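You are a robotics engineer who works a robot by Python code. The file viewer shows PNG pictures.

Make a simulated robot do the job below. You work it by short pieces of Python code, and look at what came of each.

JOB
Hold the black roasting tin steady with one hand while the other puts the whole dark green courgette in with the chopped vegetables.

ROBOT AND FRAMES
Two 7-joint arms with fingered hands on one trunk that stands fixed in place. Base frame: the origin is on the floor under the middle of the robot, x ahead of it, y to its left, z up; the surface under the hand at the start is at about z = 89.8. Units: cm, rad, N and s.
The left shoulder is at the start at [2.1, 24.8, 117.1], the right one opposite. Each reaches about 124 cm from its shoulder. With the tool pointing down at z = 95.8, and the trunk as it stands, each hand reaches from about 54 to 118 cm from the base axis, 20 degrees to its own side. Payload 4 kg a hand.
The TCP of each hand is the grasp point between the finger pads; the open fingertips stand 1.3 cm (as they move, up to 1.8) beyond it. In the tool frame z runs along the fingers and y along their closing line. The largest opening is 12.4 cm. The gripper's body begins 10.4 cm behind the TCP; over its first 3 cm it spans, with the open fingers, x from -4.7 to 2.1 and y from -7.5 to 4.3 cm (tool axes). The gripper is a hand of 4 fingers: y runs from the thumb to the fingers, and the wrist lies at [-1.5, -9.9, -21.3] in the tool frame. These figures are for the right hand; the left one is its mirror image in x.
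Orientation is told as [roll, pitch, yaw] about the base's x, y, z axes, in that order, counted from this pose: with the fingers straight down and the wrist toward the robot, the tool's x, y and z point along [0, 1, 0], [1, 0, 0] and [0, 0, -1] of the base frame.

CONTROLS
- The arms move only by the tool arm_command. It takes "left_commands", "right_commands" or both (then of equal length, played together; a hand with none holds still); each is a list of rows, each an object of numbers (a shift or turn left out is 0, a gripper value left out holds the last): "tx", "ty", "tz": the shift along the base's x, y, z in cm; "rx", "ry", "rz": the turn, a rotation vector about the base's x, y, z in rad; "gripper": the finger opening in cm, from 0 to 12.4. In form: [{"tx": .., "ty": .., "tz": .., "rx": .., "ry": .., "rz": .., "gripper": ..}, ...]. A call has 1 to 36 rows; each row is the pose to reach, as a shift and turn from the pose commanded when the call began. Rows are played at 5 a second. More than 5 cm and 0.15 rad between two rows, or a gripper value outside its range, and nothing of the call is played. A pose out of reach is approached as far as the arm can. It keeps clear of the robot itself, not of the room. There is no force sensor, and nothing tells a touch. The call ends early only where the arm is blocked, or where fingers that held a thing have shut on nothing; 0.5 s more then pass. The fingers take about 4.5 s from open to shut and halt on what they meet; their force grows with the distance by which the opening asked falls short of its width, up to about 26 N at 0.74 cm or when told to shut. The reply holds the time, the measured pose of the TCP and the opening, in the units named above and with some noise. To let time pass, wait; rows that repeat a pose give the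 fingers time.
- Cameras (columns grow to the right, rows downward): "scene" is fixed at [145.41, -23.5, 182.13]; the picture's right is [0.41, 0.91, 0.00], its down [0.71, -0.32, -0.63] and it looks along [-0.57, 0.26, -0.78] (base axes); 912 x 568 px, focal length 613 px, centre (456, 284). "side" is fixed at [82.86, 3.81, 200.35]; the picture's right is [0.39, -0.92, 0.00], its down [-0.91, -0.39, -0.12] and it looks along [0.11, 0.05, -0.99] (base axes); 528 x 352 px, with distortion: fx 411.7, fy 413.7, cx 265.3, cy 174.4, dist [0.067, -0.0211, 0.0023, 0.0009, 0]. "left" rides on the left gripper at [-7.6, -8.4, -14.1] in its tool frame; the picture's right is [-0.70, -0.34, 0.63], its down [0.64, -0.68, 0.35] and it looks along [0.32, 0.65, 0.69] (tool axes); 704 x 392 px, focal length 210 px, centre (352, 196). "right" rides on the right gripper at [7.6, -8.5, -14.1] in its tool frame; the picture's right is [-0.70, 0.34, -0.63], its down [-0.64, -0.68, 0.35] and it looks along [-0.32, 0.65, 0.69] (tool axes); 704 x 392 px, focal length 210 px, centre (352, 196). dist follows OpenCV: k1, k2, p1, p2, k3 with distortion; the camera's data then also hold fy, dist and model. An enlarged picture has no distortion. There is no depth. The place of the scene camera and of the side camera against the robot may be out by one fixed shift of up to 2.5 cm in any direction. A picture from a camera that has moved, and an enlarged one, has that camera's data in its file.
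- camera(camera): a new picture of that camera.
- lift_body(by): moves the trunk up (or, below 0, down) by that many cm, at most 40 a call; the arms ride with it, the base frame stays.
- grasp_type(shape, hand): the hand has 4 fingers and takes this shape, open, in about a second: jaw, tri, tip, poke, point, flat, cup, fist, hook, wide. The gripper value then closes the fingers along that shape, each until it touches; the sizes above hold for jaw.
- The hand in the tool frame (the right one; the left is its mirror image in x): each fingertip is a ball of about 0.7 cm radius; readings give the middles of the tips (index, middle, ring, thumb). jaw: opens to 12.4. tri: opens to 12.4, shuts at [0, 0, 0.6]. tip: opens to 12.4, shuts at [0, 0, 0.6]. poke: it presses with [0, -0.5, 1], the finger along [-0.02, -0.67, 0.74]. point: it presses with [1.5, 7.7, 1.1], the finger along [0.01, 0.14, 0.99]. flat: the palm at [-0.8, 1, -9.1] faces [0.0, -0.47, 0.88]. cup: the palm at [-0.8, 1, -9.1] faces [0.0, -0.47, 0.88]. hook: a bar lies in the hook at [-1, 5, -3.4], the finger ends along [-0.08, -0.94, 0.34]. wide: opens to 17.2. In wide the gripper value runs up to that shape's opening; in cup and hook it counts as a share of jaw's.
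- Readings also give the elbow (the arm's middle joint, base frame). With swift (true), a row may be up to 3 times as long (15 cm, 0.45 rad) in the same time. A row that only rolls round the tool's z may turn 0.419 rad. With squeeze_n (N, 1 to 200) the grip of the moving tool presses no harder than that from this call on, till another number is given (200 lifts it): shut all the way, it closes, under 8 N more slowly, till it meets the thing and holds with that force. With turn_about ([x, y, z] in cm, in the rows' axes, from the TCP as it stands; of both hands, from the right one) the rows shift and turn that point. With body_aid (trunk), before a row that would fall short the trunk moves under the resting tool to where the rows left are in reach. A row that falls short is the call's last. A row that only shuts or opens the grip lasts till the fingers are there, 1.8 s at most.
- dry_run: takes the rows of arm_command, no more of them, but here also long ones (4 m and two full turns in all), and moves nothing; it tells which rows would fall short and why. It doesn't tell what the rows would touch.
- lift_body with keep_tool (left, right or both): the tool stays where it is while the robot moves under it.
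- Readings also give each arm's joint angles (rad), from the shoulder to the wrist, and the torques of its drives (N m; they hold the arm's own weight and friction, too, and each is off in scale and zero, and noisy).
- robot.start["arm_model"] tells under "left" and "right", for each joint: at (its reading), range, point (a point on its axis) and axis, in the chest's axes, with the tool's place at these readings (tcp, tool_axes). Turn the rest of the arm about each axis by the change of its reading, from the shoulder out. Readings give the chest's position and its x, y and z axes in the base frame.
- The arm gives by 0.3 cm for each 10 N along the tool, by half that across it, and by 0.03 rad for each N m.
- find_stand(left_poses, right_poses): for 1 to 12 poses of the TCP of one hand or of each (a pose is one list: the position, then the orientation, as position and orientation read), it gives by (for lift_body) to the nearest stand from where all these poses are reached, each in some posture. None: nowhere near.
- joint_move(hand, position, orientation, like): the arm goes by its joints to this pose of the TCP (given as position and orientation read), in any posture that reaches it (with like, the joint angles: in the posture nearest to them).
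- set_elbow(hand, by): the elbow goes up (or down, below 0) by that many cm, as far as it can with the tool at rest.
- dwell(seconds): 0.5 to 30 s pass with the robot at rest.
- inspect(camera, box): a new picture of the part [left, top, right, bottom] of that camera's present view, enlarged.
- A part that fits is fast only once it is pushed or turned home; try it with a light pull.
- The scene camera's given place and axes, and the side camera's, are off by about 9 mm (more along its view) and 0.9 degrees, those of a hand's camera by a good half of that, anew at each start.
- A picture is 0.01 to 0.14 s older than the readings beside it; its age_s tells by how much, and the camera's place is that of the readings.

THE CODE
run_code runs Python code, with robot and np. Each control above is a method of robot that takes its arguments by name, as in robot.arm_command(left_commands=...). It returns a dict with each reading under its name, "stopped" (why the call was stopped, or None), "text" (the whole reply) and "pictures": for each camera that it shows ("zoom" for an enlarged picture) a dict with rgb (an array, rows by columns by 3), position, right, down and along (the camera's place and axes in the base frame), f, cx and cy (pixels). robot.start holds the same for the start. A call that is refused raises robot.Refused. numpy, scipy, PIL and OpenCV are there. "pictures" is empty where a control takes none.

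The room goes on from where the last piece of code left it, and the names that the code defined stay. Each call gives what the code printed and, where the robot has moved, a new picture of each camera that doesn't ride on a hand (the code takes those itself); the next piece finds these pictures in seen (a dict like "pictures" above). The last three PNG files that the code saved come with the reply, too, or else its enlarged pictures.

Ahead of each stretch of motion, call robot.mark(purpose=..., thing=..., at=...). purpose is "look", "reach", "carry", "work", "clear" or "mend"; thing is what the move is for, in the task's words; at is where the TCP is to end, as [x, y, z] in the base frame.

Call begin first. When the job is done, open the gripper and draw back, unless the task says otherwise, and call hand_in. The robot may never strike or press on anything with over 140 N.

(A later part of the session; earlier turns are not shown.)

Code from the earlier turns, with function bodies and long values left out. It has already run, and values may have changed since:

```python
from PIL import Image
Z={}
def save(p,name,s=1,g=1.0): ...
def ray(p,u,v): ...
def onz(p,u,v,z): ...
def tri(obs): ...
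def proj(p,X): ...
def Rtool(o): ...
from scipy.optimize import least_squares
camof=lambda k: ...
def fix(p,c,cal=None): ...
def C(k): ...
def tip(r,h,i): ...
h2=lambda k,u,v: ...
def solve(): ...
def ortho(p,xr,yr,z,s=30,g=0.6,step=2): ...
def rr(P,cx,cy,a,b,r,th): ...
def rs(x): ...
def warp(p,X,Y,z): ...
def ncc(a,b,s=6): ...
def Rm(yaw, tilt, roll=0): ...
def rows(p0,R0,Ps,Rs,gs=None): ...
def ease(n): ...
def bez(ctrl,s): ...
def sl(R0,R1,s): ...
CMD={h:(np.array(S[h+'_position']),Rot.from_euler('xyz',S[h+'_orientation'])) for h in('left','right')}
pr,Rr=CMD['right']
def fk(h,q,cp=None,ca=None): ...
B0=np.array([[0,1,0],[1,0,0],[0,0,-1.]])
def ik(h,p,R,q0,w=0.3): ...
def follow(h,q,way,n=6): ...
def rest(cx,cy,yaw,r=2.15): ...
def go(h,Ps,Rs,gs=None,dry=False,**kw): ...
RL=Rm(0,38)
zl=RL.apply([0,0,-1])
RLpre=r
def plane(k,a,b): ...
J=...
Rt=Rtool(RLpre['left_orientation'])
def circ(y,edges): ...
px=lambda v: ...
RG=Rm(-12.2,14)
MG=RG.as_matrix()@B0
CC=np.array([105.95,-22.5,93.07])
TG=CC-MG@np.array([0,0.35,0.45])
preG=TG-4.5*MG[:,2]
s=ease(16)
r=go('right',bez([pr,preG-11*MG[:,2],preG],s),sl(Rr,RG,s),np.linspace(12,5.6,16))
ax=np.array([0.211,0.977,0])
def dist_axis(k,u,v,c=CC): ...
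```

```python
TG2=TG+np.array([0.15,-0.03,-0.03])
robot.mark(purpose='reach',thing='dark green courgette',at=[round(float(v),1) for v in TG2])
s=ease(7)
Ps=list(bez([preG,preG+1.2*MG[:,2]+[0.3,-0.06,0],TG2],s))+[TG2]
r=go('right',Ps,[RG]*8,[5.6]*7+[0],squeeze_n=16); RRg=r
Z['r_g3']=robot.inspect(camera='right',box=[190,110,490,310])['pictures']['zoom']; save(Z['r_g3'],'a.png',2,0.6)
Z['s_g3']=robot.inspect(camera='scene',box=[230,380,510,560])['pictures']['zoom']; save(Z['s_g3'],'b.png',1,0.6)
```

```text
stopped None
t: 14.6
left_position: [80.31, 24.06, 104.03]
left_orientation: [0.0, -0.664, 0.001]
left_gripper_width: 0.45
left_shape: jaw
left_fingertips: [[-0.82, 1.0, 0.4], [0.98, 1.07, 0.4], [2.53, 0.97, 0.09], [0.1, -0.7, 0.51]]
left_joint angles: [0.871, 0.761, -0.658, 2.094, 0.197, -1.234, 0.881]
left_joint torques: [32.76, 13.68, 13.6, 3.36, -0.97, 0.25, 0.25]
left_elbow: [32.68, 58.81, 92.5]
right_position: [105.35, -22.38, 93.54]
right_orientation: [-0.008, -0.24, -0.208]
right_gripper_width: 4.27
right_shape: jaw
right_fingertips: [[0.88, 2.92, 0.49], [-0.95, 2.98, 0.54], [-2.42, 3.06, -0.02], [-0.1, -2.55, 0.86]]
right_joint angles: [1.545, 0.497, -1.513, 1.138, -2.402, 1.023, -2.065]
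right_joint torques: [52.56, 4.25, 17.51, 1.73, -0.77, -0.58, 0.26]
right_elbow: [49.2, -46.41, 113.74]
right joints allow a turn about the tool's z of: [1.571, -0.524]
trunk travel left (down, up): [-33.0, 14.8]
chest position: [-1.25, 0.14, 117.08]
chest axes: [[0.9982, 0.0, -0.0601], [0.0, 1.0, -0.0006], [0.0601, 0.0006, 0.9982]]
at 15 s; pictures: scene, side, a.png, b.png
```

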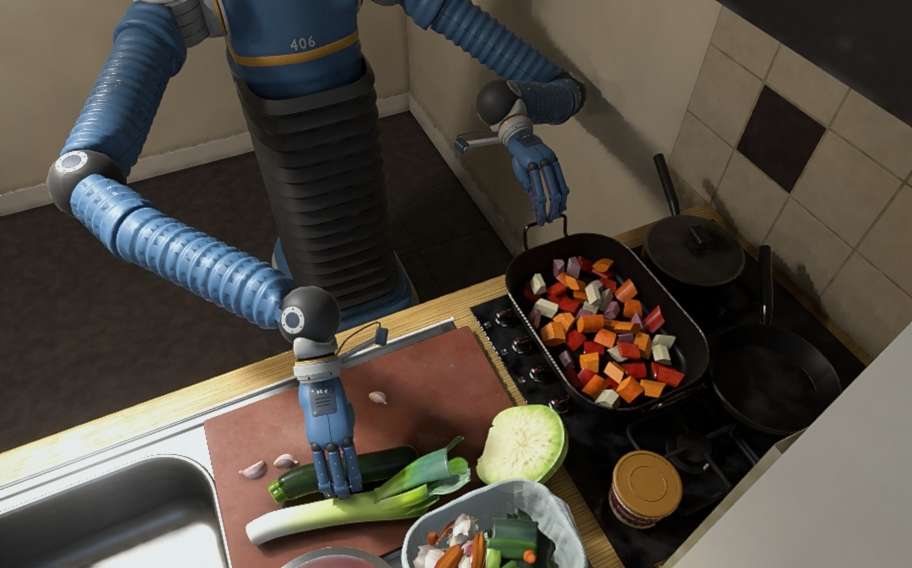

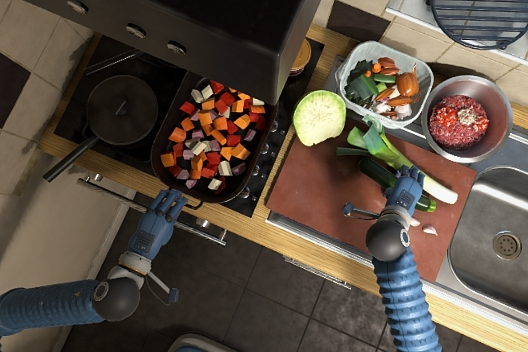

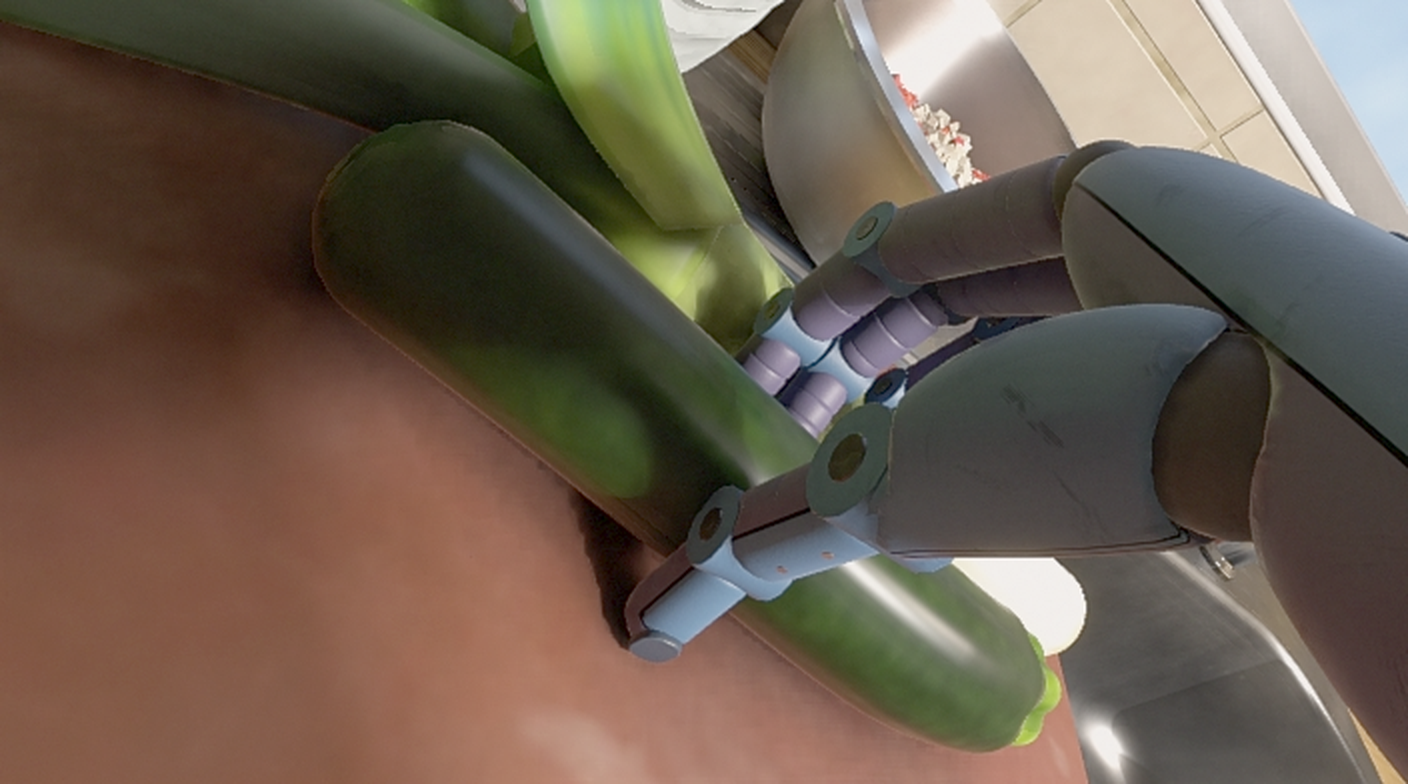

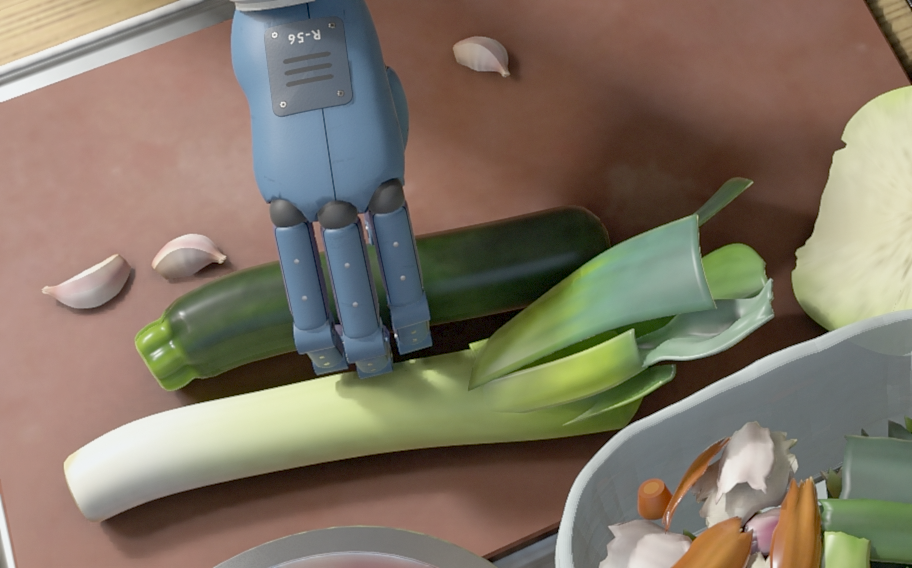

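```python
def carry(yaw,t,top,n=26):
    s=ease(n); u=np.linspace(0,1,400)
    ctrl=[TG2,TG2+[-3,0.3,13],[100,-22,113],[101.5,12,110],[top[0],top[1]-1,110],top]
    P=bez(ctrl,u); L=np.r_[0,np.cumsum(np.linalg.norm(np.diff(P,axis=0),axis=1))]
    Ps=np.array([np.interp(s*L[-1],L,P[:,i]) for i in range(3)]).T
    a=np.clip((s-0.1)/0.88,0,1)
    return list(Ps),sl(RG,Rm(yaw,t),a)
top=np.array([102.7,24.3,103.6])
for yaw,t in ((38,16),(38,19),(40,19),(42,22)):
    Ps,Rs=carry(yaw,t,top)
    print(yaw,t,go('right',Ps+[top-[0,0,2.5],top-[0,0,5.5]],Rs+[Rs[-1]]*2,dry=True)['text'].split('\n')[0])
print(np.round(Ps,1))
```

```text
38 16 every row is in reach
38 19 every row is in reach
40 19 right hand would fall short: row 24, 25 (row 24: joint 7 at its end (1 is at the shoulder); short by 0.3 cm and 0.0 rad; another posture of the arm reaches the last pose; with body_aid the robot looks for a place from which the rows are in reach)
42 22 right hand would fall short: row 24, 25, 26, 27, 28 (row 24: joint 7 at its end (1 is at the shoulder); short by 0.9 cm and 0.017 rad; another posture of the arm reaches the last pose; with body_aid the robot looks for a place from which the rows are in reach)
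[[105.6 -22.4  93.6]
 [105.4 -22.4  94.4]
 [105.2 -22.4  95.5]
 [104.8 -22.3  97.1]
 [104.3 -22.1  98.9]
 [103.7 -21.5 101.1]
 [103.1 -20.4 103.3]
 [102.6 -18.6 105.3]
 [102.2 -16.1 106.9]
 [101.9 -13.1 108. ]
 [101.7  -9.9 108.8]
 [101.6  -6.6 109.3]
 [101.6  -3.2 109.6]
 [101.6   0.2 109.8]
 [101.7   3.6 109.8]
 [101.7   6.9 109.7]
 [101.9  10.  109.4]
 [102.   13.  109.1]
 [102.1  15.8 108.7]
 [102.3  18.3 108.1]
 [102.4  20.4 107.4]
 [102.6  22.2 106.6]
 [102.6  23.4 105.6]
 [102.7  24.  104.6]
 [102.7  24.3 103.9]
 [102.7  24.3 103.6]]
at 15 s; pictures: scene, side
```

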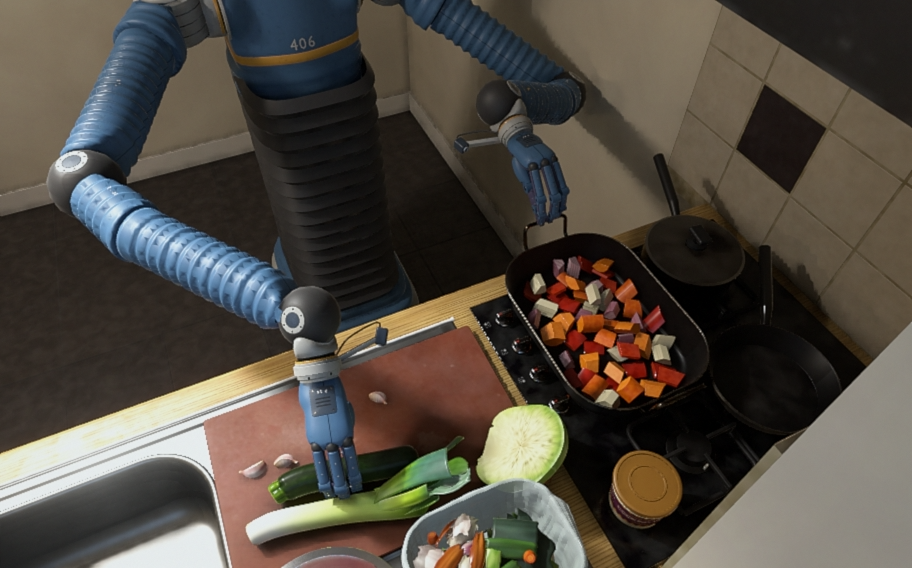

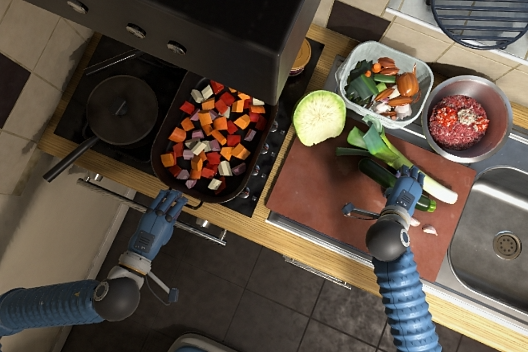

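```python
Ps,Rs=carry(38,17,top,28); RP=Rs[-1]
robot.mark(purpose='carry',thing='dark green courgette',at=[102.7,24.3,99.0])
r=go('right',Ps,Rs); RRc=r
Z['r_p']=robot.inspect(camera='right',box=[190,110,490,310])['pictures']['zoom']; save(Z['r_p'],'a.png',2,0.6)
Z['s_p']=robot.inspect(camera='scene',box=[470,190,760,430])['pictures']['zoom']; save(Z['s_p'],'b.png',1,0.6)
Z['l_p']=robot.inspect(camera='left',box=[290,120,542,260])['pictures']['zoom']; save(Z['l_p'],'c.png',2,0.6)
```

```text
stopped None
t: 21.2
left_position: [80.12, 24.09, 103.93]
left_orientation: [0.002, -0.664, 0.001]
left_gripper_width: 0.46
left_shape: jaw
left_fingertips: [[-0.82, 1.04, 0.49], [1.0, 1.09, 0.43], [2.53, 0.97, 0.09], [0.01, -0.69, 0.72]]
left_joint angles: [0.874, 0.757, -0.66, 2.096, 0.195, -1.239, 0.88]
left_joint torques: [32.87, 11.56, 13.73, 3.78, -0.79, 0.55, 0.33]
left_elbow: [32.75, 58.85, 92.09]
right_position: [102.5, 24.44, 103.76]
right_orientation: [0.001, -0.297, 0.66]
right_gripper_width: 4.2
right_shape: jaw
right_fingertips: [[0.88, 2.92, 0.49], [-0.95, 2.98, 0.54], [-2.56, 2.96, 0.02], [-0.1, -2.55, 0.86]]
right_joint angles: [1.653, -0.061, -1.491, 0.723, -1.766, 0.702, -2.953]
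right_joint torques: [59.14, 2.5, 14.96, 2.38, -0.13, -1.69, 0.12]
right_elbow: [53.78, -18.13, 118.57]
right joints allow a turn about the tool's z of: [1.222, 0.0]
trunk travel left (down, up): [-33.0, 14.8]
chest position: [-1.12, 0.32, 117.0]
chest axes: [[0.9982, -0.0002, -0.0607], [0.0, 1.0, -0.0032], [0.0607, 0.0032, 0.9982]]
at 21 s; pictures: scene, side, a.png, b.png, c.png
```

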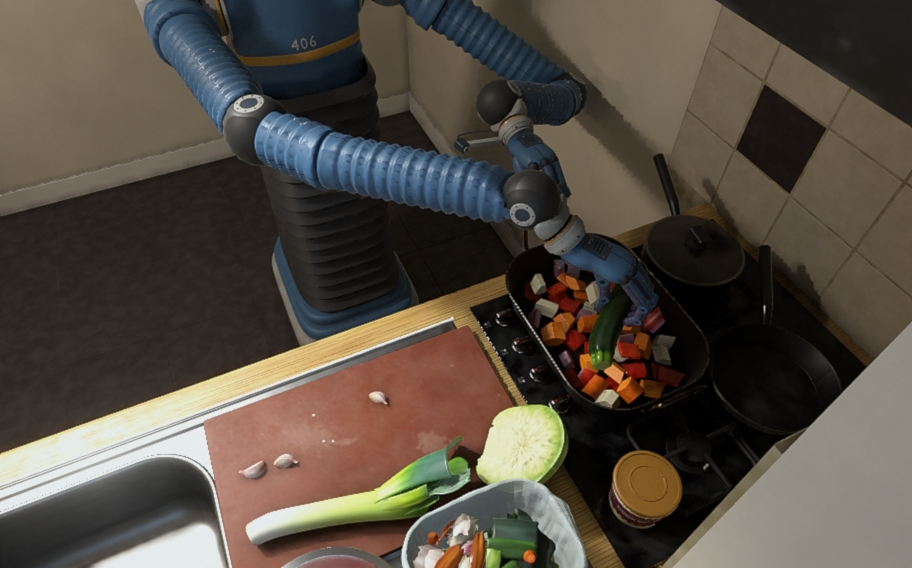

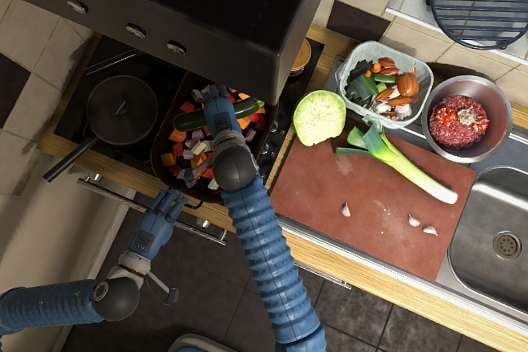

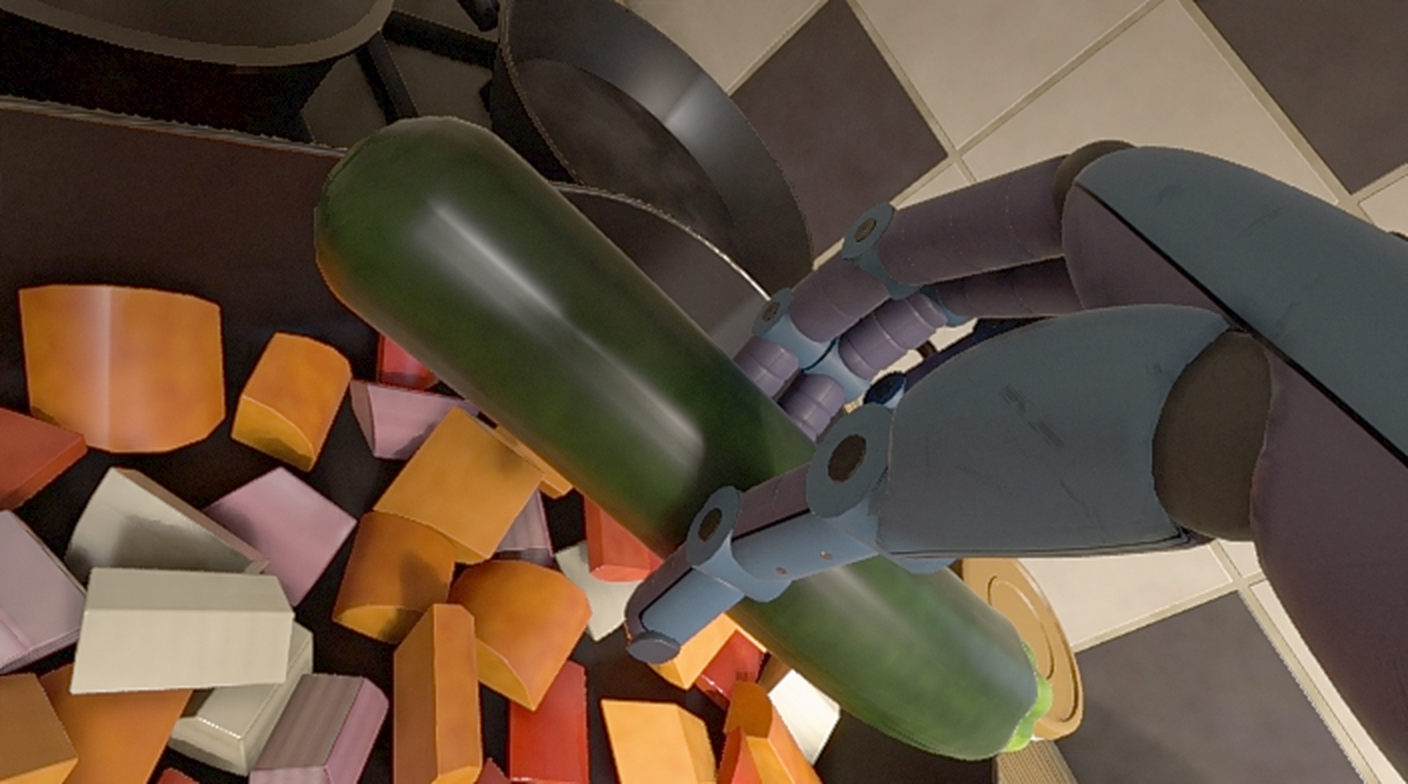

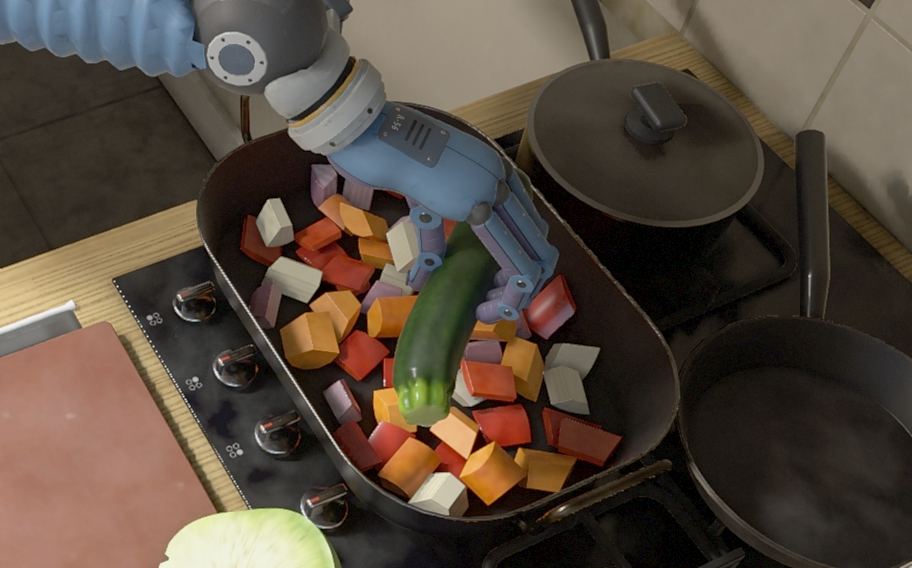

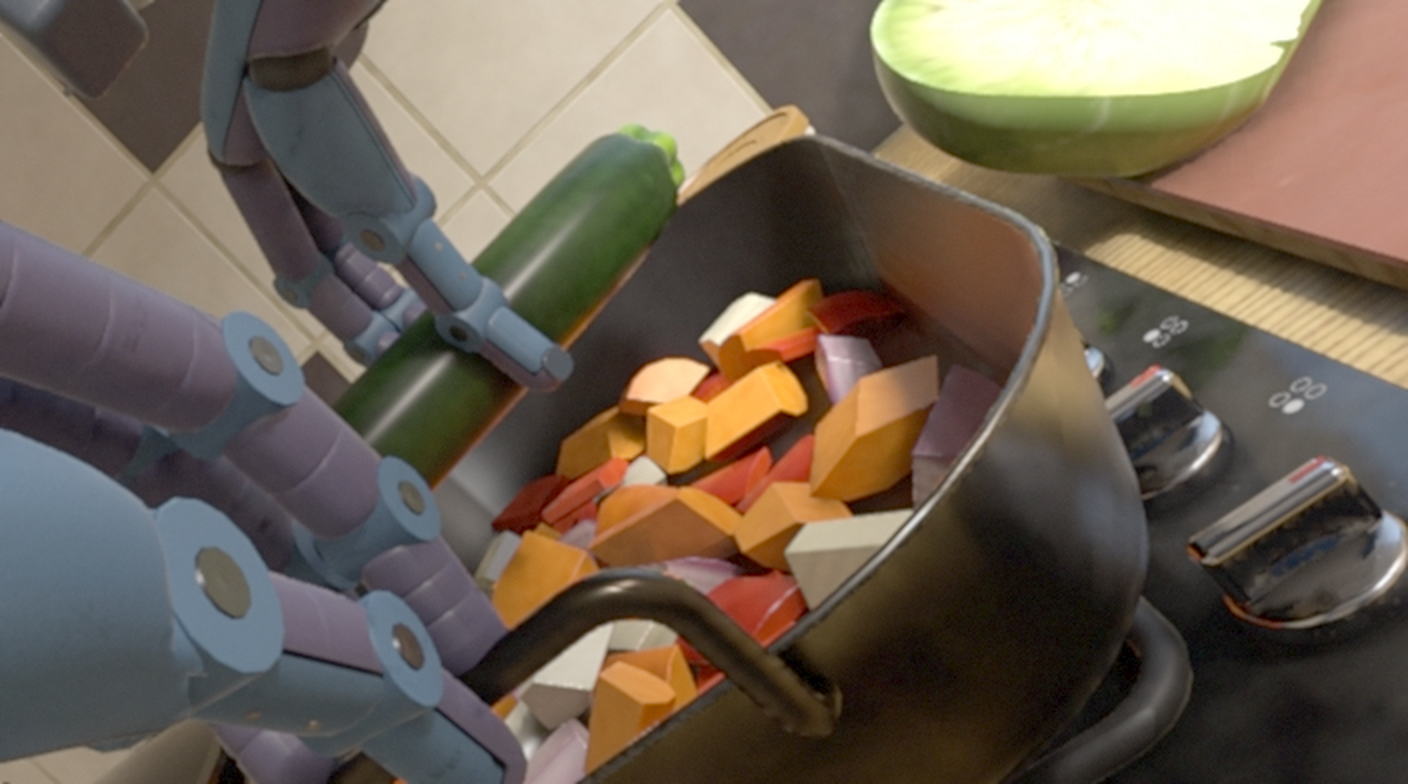

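```python
Z['d_p']=robot.inspect(camera='side',box=[140,70,305,180])['pictures']['zoom']
Image.fromarray(ortho(C('d_p'),(86,118),(8,42),103.3,s=26)).save('a.png')
for o in ([('s_p',410,437),h2('l_p',820,280)],[('s_p',442,460),h2('l_p',724,342)],[('s_p',388,405),h2('l_p',775,363)],[('s_p',311,350),h2('l_p',936,356)],[('s_p',380,474),h2('l_p',790,287)]):
    X,e=tri([(C(k),u,v) for k,u,v in o]); print(X.round(2),e)
Mt=Rtool(r['right_orientation']); c=np.array(r['right_position'])+Mt@[0,0.5,0.55]; print(c)
ax=Mt[:,0]
for u,v in ((480,423),(600,522),(620,253),(720,348)): print(dist_axis('r_p',u/2,v/2,c))
for u,v in ((470,447),(600,307),(380,361),(520,215)): print(dist_axis('l_p',u/2,v/2,c))
for u,v in ((405,322),(474,325)): print(dist_axis('s_p',u,v,c))
```

```text
[108.89  16.65  96.73] [1.62, 1.62]
[111.    19.46  96.03] [0.29, 0.29]
[105.73  18.46  95.95] [0.36, 0.36]
[99.27 15.47 95.61] [0.96, 0.96]
[110.13  15.76  96.01] [0.34, 0.34]
[103.00452184  24.83225809 103.38040639]
(-1.98, array([0.58, 0.45, 0.68]))
(-2.12, array([0.58, 0.45, 0.68]))
(2.58, array([0.42, 0.33, 0.85]))
(2.5, array([0.43, 0.33, 0.84]))
(-1.7, array([0.18, 0.14, 0.97]))
(-2.02, array([0.19, 0.15, 0.97]))
(2.34, array([0.1 , 0.07, 0.99]))
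(2.14, array([0.1 , 0.08, 0.99]))
(-2.25, array([ 0.79,  0.61, -0.08]))
(1.87, array([ 0.79,  0.61, -0.03]))
at 21 s; pictures: a.png
```

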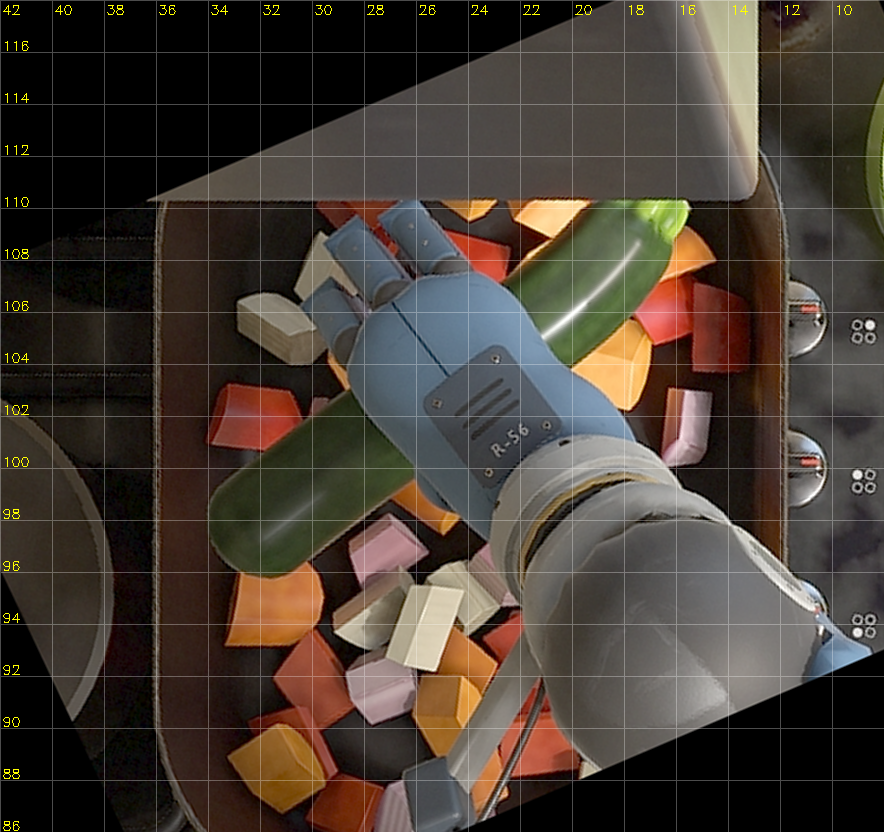

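```python
TP=np.array([102.8,24.2,98.4])
robot.mark(purpose='carry',thing='dark green courgette',at=[102.8,24.2,98.4])
r=go('right',list(bez([top,TP],ease(8))),[RP]*8); RRd=r
Z['r_q']=robot.inspect(camera='right',box=[190,110,490,310])['pictures']['zoom']; save(Z['r_q'],'a.png',2,0.6)
Z['s_q']=robot.inspect(camera='scene',box=[470,190,760,430])['pictures']['zoom']; save(Z['s_q'],'b.png',1,0.6)
Z['l_q']=robot.inspect(camera='left',box=[290,120,542,260])['pictures']['zoom']; save(Z['l_q'],'c.png',2,0.6)
```

```text
stopped None
t: 23.2
left_position: [80.12, 24.08, 103.93]
left_orientation: [0.002, -0.664, 0.001]
left_gripper_width: 0.54
left_shape: jaw
left_fingertips: [[-0.7, 0.93, 0.57], [0.92, 1.07, 0.52], [2.46, 0.96, -0.01], [0.01, -0.69, 0.72]]
left_joint angles: [0.874, 0.757, -0.66, 2.096, 0.194, -1.239, 0.88]
left_joint torques: [32.68, 13.09, 13.35, 3.39, -0.89, 0.52, 0.29]
left_elbow: [32.8, 59.0, 92.27]
right_position: [102.51, 24.17, 98.58]
right_orientation: [0.001, -0.298, 0.662]
right_gripper_width: 4.19
right_shape: jaw
right_fingertips: [[0.79, 3.05, 0.52], [-0.95, 2.98, 0.54], [-2.55, 2.99, 0.05], [-0.02, -2.56, 0.79]]
right_joint angles: [1.604, -0.056, -1.518, 0.733, -1.796, 0.651, -2.934]
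right_joint torques: [58.45, 2.11, 16.12, 1.1, -0.14, -1.64, 0.28]
right_elbow: [53.9, -18.31, 116.21]
right joints allow a turn about the tool's z of: [1.222, 0.0]
trunk travel left (down, up): [-33.0, 14.8]
chest position: [-1.12, 0.3, 117.0]
chest axes: [[0.9982, -0.0002, -0.0607], [0.0, 1.0, -0.0031], [0.0607, 0.0031, 0.9982]]
at 23 s; pictures: scene, side, a.png, b.png, c.png
```

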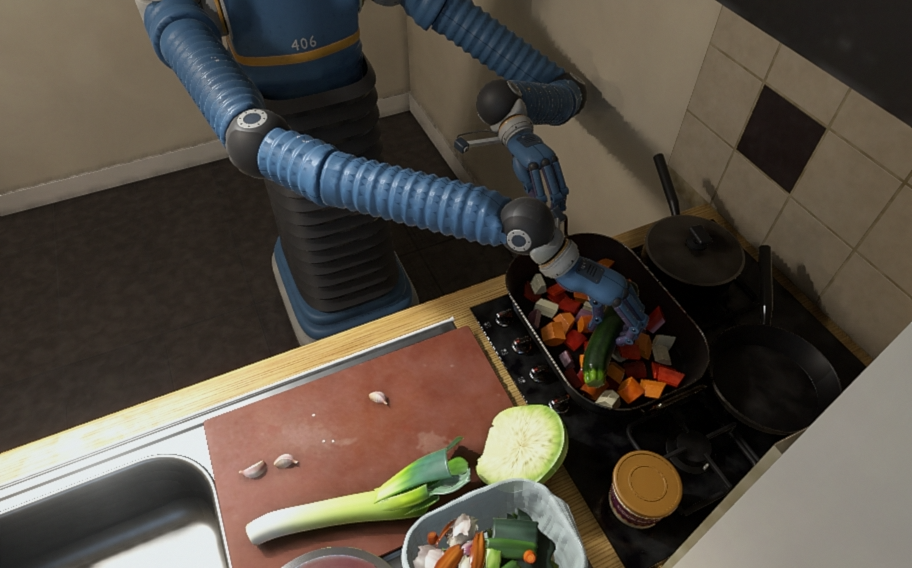

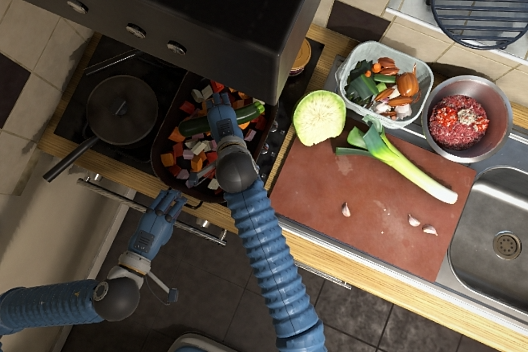

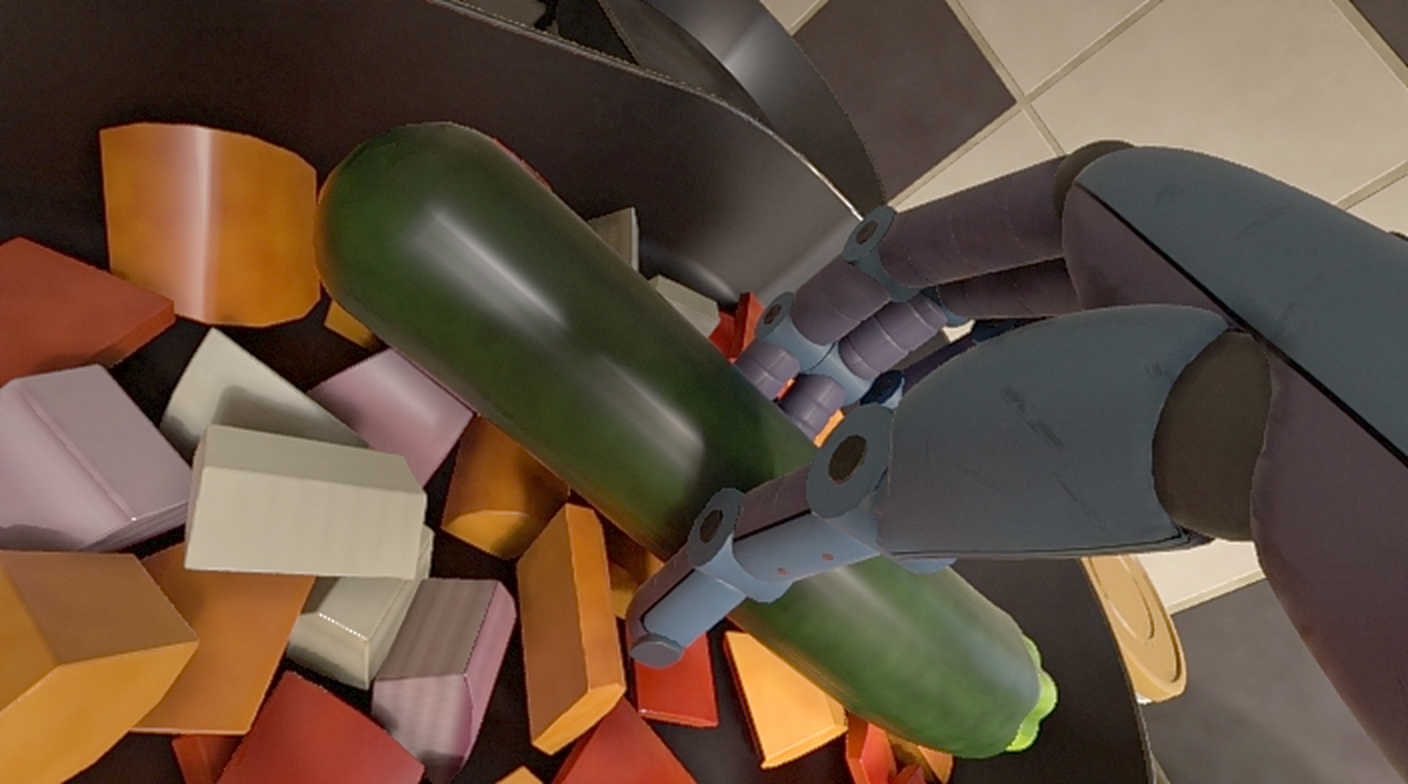

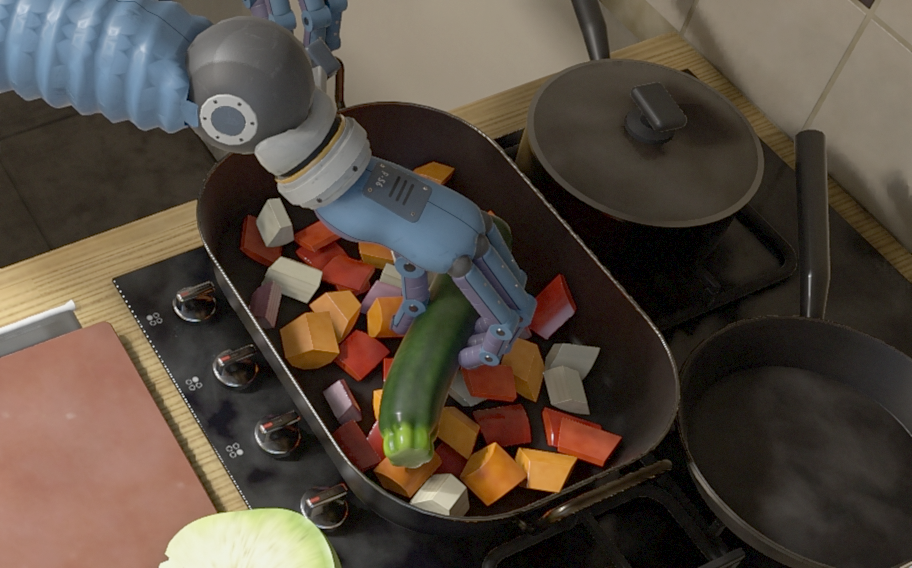

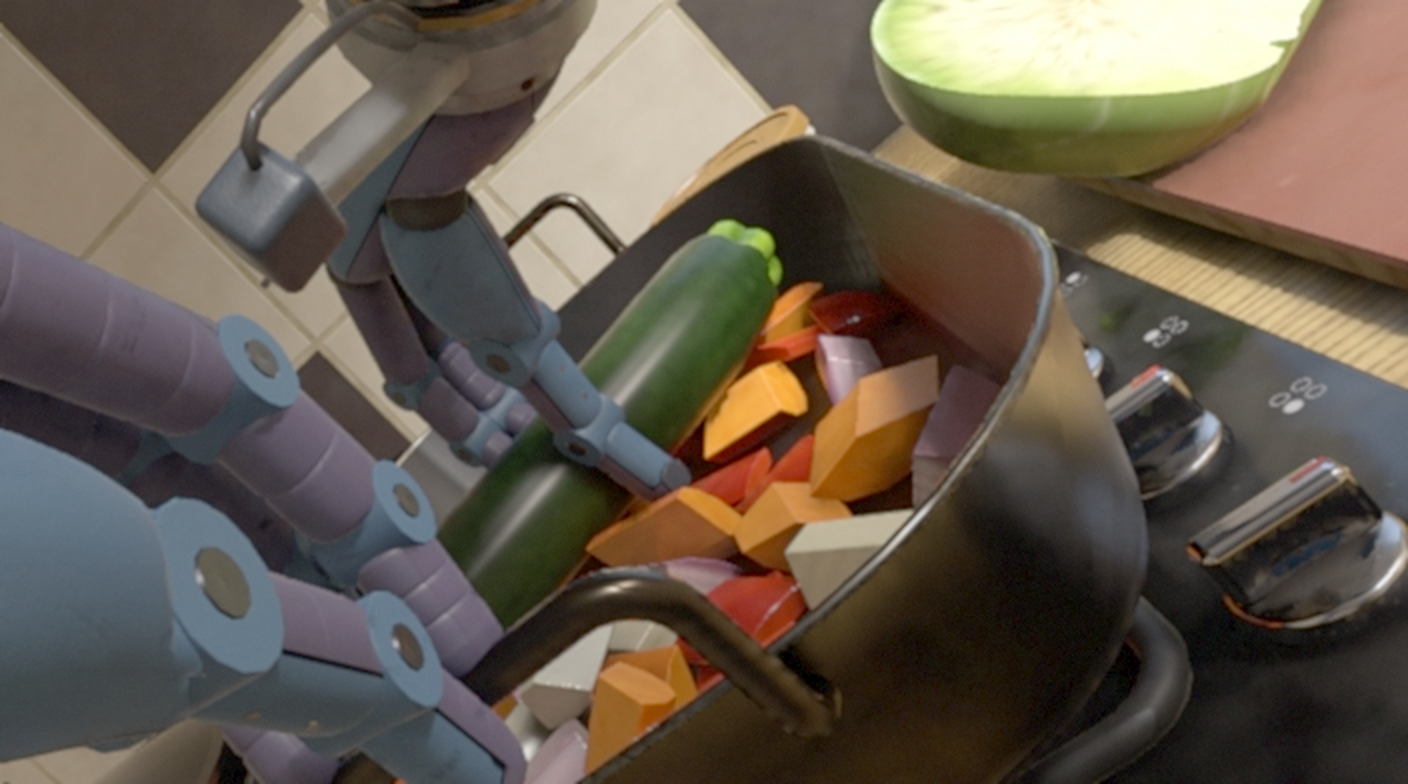

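```python
END=np.array([94,6,116.]); zp=RP.apply([0,0,-1])
s=ease(14)
Ps=[TP]+list(bez([TP,TP+[-0.8,-0.6,9],TP+[-3,-4,16],END],s)); Rs=[RP]+sl(RP,Rm(20,17),np.clip((s-0.2)/0.8,0,1))
gs=[6.0]*4+list(np.linspace(6.0,6.0,11))
d=go('right',Ps,Rs,gs,dry=True)['text'].split('\n')[0]; print(d); assert 'every row' in d
robot.mark(purpose='clear',thing='dark green courgette',at=[94,6,116])
r=go('right',Ps,Rs,gs)
Z['d_r']=robot.inspect(camera='side',box=[110,70,320,220])['pictures']['zoom']; save(Z['d_r'],'a.png',2,0.6)
Z['s_r']=robot.inspect(camera='scene',box=[470,190,760,430])['pictures']['zoom']; save(Z['s_r'],'b.png',1,0.6)
Z['l_r']=robot.inspect(camera='left',box=[290,120,542,260])['pictures']['zoom']; save(Z['l_r'],'c.png',2,0.6)
```

```text
every row is in reach
stopped None
t: 28.0
left_position: [80.11, 24.08, 103.93]
left_orientation: [0.002, -0.664, 0.001]
left_gripper_width: 0.47
left_shape: jaw
left_fingertips: [[-0.76, 1.1, 0.52], [0.92, 1.07, 0.52], [2.46, 0.96, -0.01], [0.01, -0.69, 0.72]]
left_joint angles: [0.873, 0.759, -0.658, 2.094, 0.195, -1.236, 0.88]
left_joint torques: [33.81, 12.86, 13.83, 2.67, -0.73, 0.28, 0.27]
left_elbow: [32.83, 58.9, 92.5]
right_position: [93.84, 6.05, 116.19]
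right_orientation: [-0.008, -0.299, 0.353]
right_gripper_width: 6.03
right_shape: jaw
right_fingertips: [[0.65, 3.59, 0.42], [-0.9, 3.64, 0.5], [-2.58, 3.81, 0.03], [0.0, -3.75, 0.61]]
right_joint angles: [1.859, 0.356, -1.59, 1.367, -2.035, 0.963, -2.293]
right_joint torques: [51.57, 1.27, 19.64, -2.37, -0.85, -1.01, 0.02]
right_elbow: [50.72, -39.38, 128.36]
right joints allow a turn about the tool's z of: [2.443, -0.349]
trunk travel left (down, up): [-33.0, 14.8]
chest position: [-1.35, 0.12, 117.01]
chest axes: [[0.9982, -0.0002, -0.0601], [0.0001, 1.0, -0.0016], [0.0601, 0.0016, 0.9982]]
at 28 s; pictures: scene, side, a.png, b.png, c.png
```

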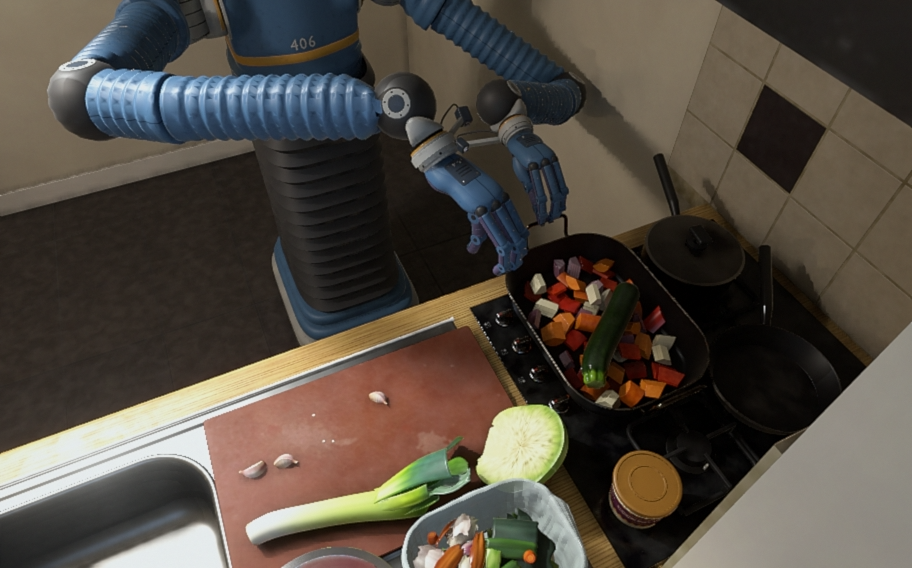

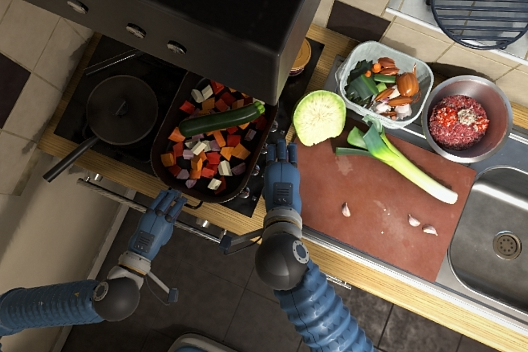

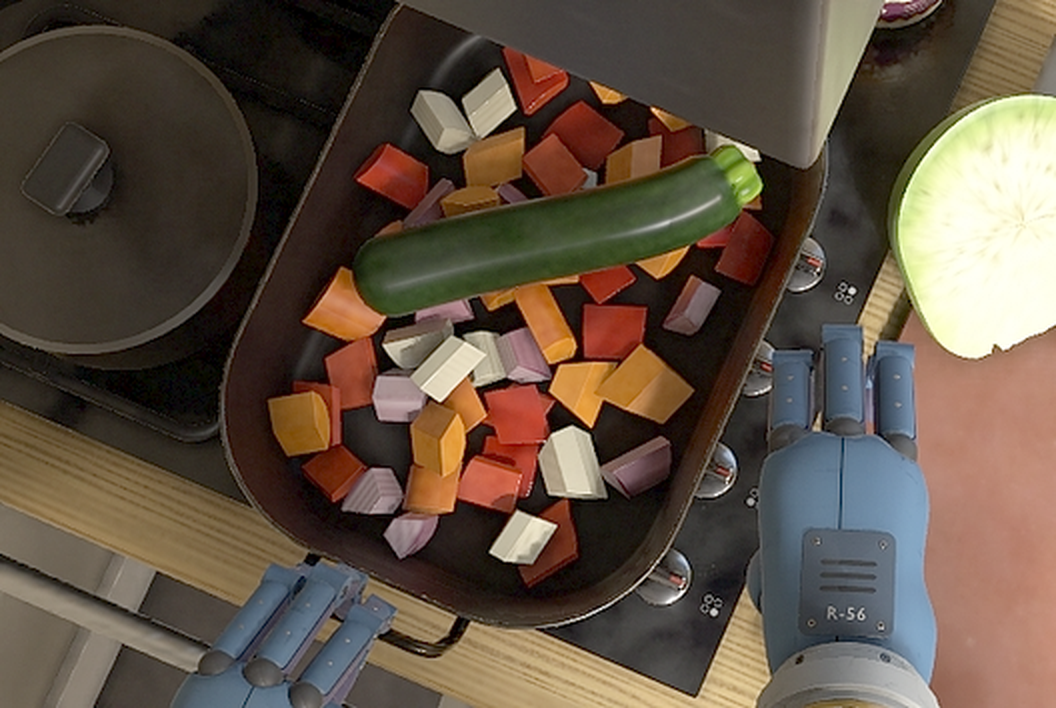

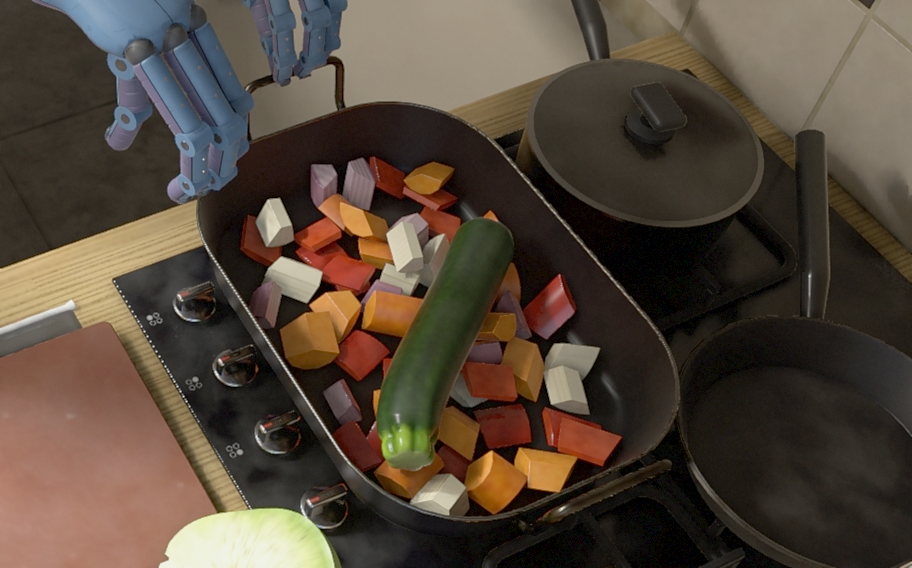

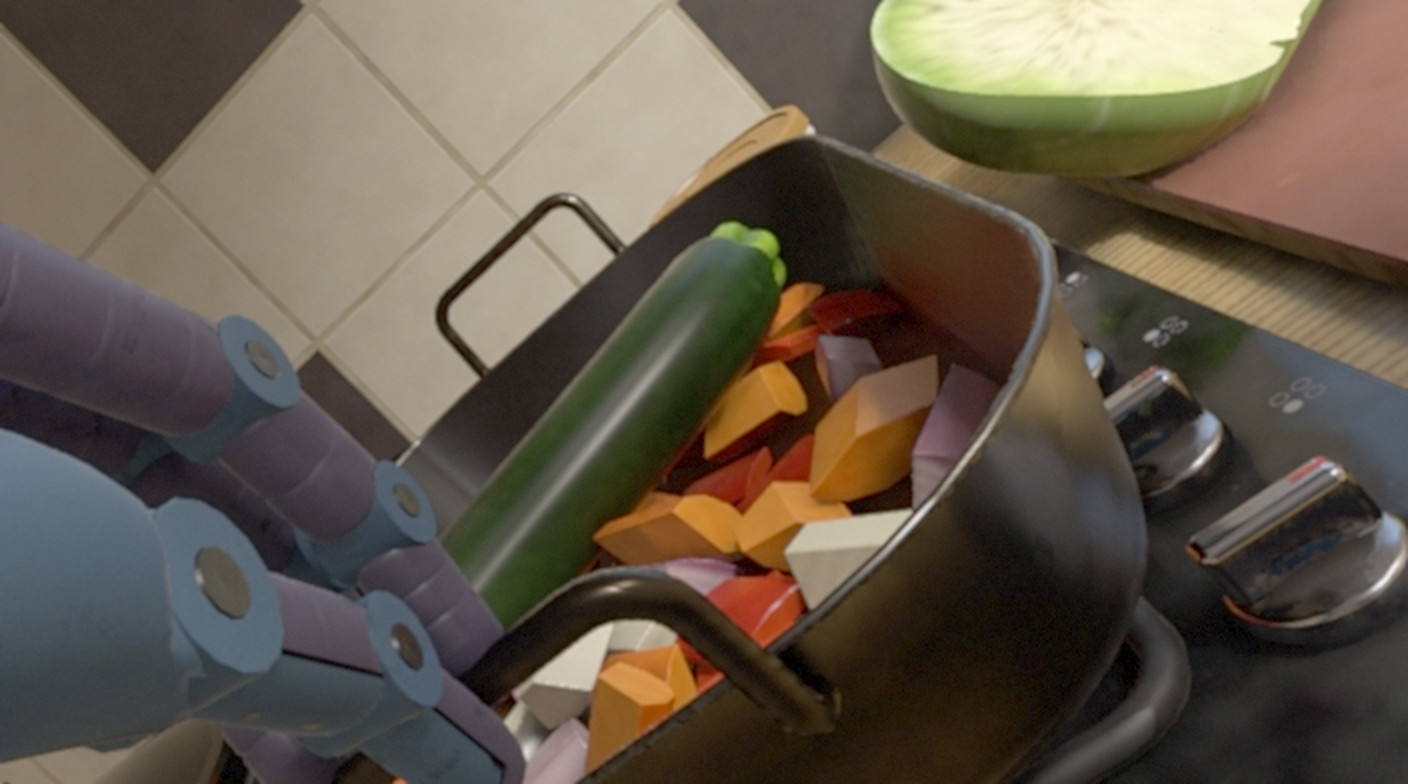

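```python
q0=np.array(r['left_joint angles']); P0,M0,pt=fk('left',q0); offm=P0-np.array(r['left_position']); print(offm,pt[3])
TL=CMD['left'][0]
for e,t in (([76.5,23,117],30),([77,23,117],22),([76,23,117],38),([77,24,118],15)):
    print(e,t); follow('left',q0,[(P0,RL),(P0-3*zl,RL),(np.array(e)+offm,Rm(0,t))])
```

```text
[-0.572213   -0.11315482  0.99912736] [32.73886662 58.99882978 92.49736204]
[76.5, 23, 117] 30
[ 77.7  24.  107.3] [ 0.9   0.77 -0.64  2.14  0.24 -1.29  0.87] 0.0 elbow [33.  59.5 93.5] wrist [ 56.8  25.5 118. ]
[ 75.9  22.9 118. ] [ 1.13  0.7  -0.61  2.09  0.49 -1.57  0.77] 0.0 elbow [ 39.6  56.7 100.1] wrist [ 56.7  24.4 131.5]
[77, 23, 117] 22
[ 77.7  24.  107.3] [ 0.9   0.77 -0.64  2.14  0.24 -1.29  0.87] 0.0 elbow [33.  59.5 93.5] wrist [ 56.8  25.5 118. ]
[ 76.4  22.9 118. ] [ 1.18  0.67 -0.61  2.02  0.6  -1.66  0.74] 0.0 elbow [ 41.4  55.3 101.7] wrist [ 59.3  24.4 134.1]
[76, 23, 117] 38
[ 77.7  24.  107.3] [ 0.9   0.77 -0.64  2.14  0.24 -1.29  0.87] 0.0 elbow [33.  59.5 93.5] wrist [ 56.8  25.5 118. ]
[ 75.4  22.9 118. ] [ 1.08  0.74 -0.62  2.16  0.37 -1.46  0.83] 0.0 elbow [37.6 58.4 99.1] wrist [ 54.5  24.4 128.7]
[77, 24, 118] 15
[ 77.7  24.  107.3] [ 0.9   0.77 -0.64  2.14  0.24 -1.29  0.87] 0.0 elbow [33.  59.5 93.5] wrist [ 56.8  25.5 118. ]
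[ 76.4  23.9 119. ] [ 1.24  0.66 -0.61  1.94  0.71 -1.74  0.72] 0.0 elbow [ 42.5  55.  104. ] wrist [ 61.3  25.4 137. ]
at 28 s; pictures: none, as the robot has not moved
```

```python
EL=np.array([76.5,23,119.]); s=ease(11)
Ps=[TL]+list(bez([TL,TL-5*zl,EL],s)); Rs=[RL]+sl(RL,Rm(0,28),np.clip((s-0.15)/0.85,0,1))
gs=[3.5]+list(np.linspace(3.9,7.5,11))
robot.mark(purpose='clear',thing='black roasting tin',at=[76.5,23,119])
r=go('left',Ps,Rs,gs)
Z['d_z']=robot.inspect(camera='side',box=[110,70,320,220])['pictures']['zoom']; save(Z['d_z'],'a.png',2,0.6)
Z['s_z']=robot.inspect(camera='scene',box=[470,190,760,430])['pictures']['zoom']; save(Z['s_z'],'b.png',1,0.6)
Z['s_z2']=robot.inspect(camera='scene',box=[230,380,510,560])['pictures']['zoom']; save(Z['s_z2'],'c.png',1,0.8)
```

```text
stopped None
t: 32.5
left_position: [76.32, 22.97, 119.06]
left_orientation: [-0.003, -0.488, 0.002]
left_gripper_width: 7.87
left_shape: jaw
left_fingertips: [[-0.78, 4.45, 0.44], [0.86, 4.51, 0.47], [2.62, 4.55, -0.03], [-0.06, -4.63, 0.47]]
left_joint angles: [1.171, 0.689, -0.606, 2.079, 0.534, -1.611, 0.77]
left_joint torques: [37.13, 6.46, 11.55, 1.69, -0.61, 0.24, 0.14]
left_elbow: [40.66, 56.22, 101.6]
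right_position: [93.85, 6.05, 116.18]
right_orientation: [-0.008, -0.299, 0.353]
right_gripper_width: 6.03
right_shape: jaw
right_fingertips: [[0.65, 3.59, 0.42], [-0.9, 3.64, 0.5], [-2.58, 3.81, 0.03], [0.0, -3.75, 0.61]]
right_joint angles: [1.859, 0.356, -1.59, 1.368, -2.037, 0.963, -2.292]
right_joint torques: [51.16, 0.71, 18.72, -1.85, -0.67, -0.86, 0.1]
right_elbow: [50.78, -39.48, 128.68]
left joints allow a turn about the tool's z of: [4.014, -0.698]
trunk travel left (down, up): [-33.0, 14.8]
chest position: [-1.13, 0.17, 117.16]
chest axes: [[0.9982, -0.0001, -0.0605], [0.0, 1.0, -0.0015], [0.0605, 0.0015, 0.9982]]
at 33 s; pictures: scene, side, a.png, b.png, c.png
```

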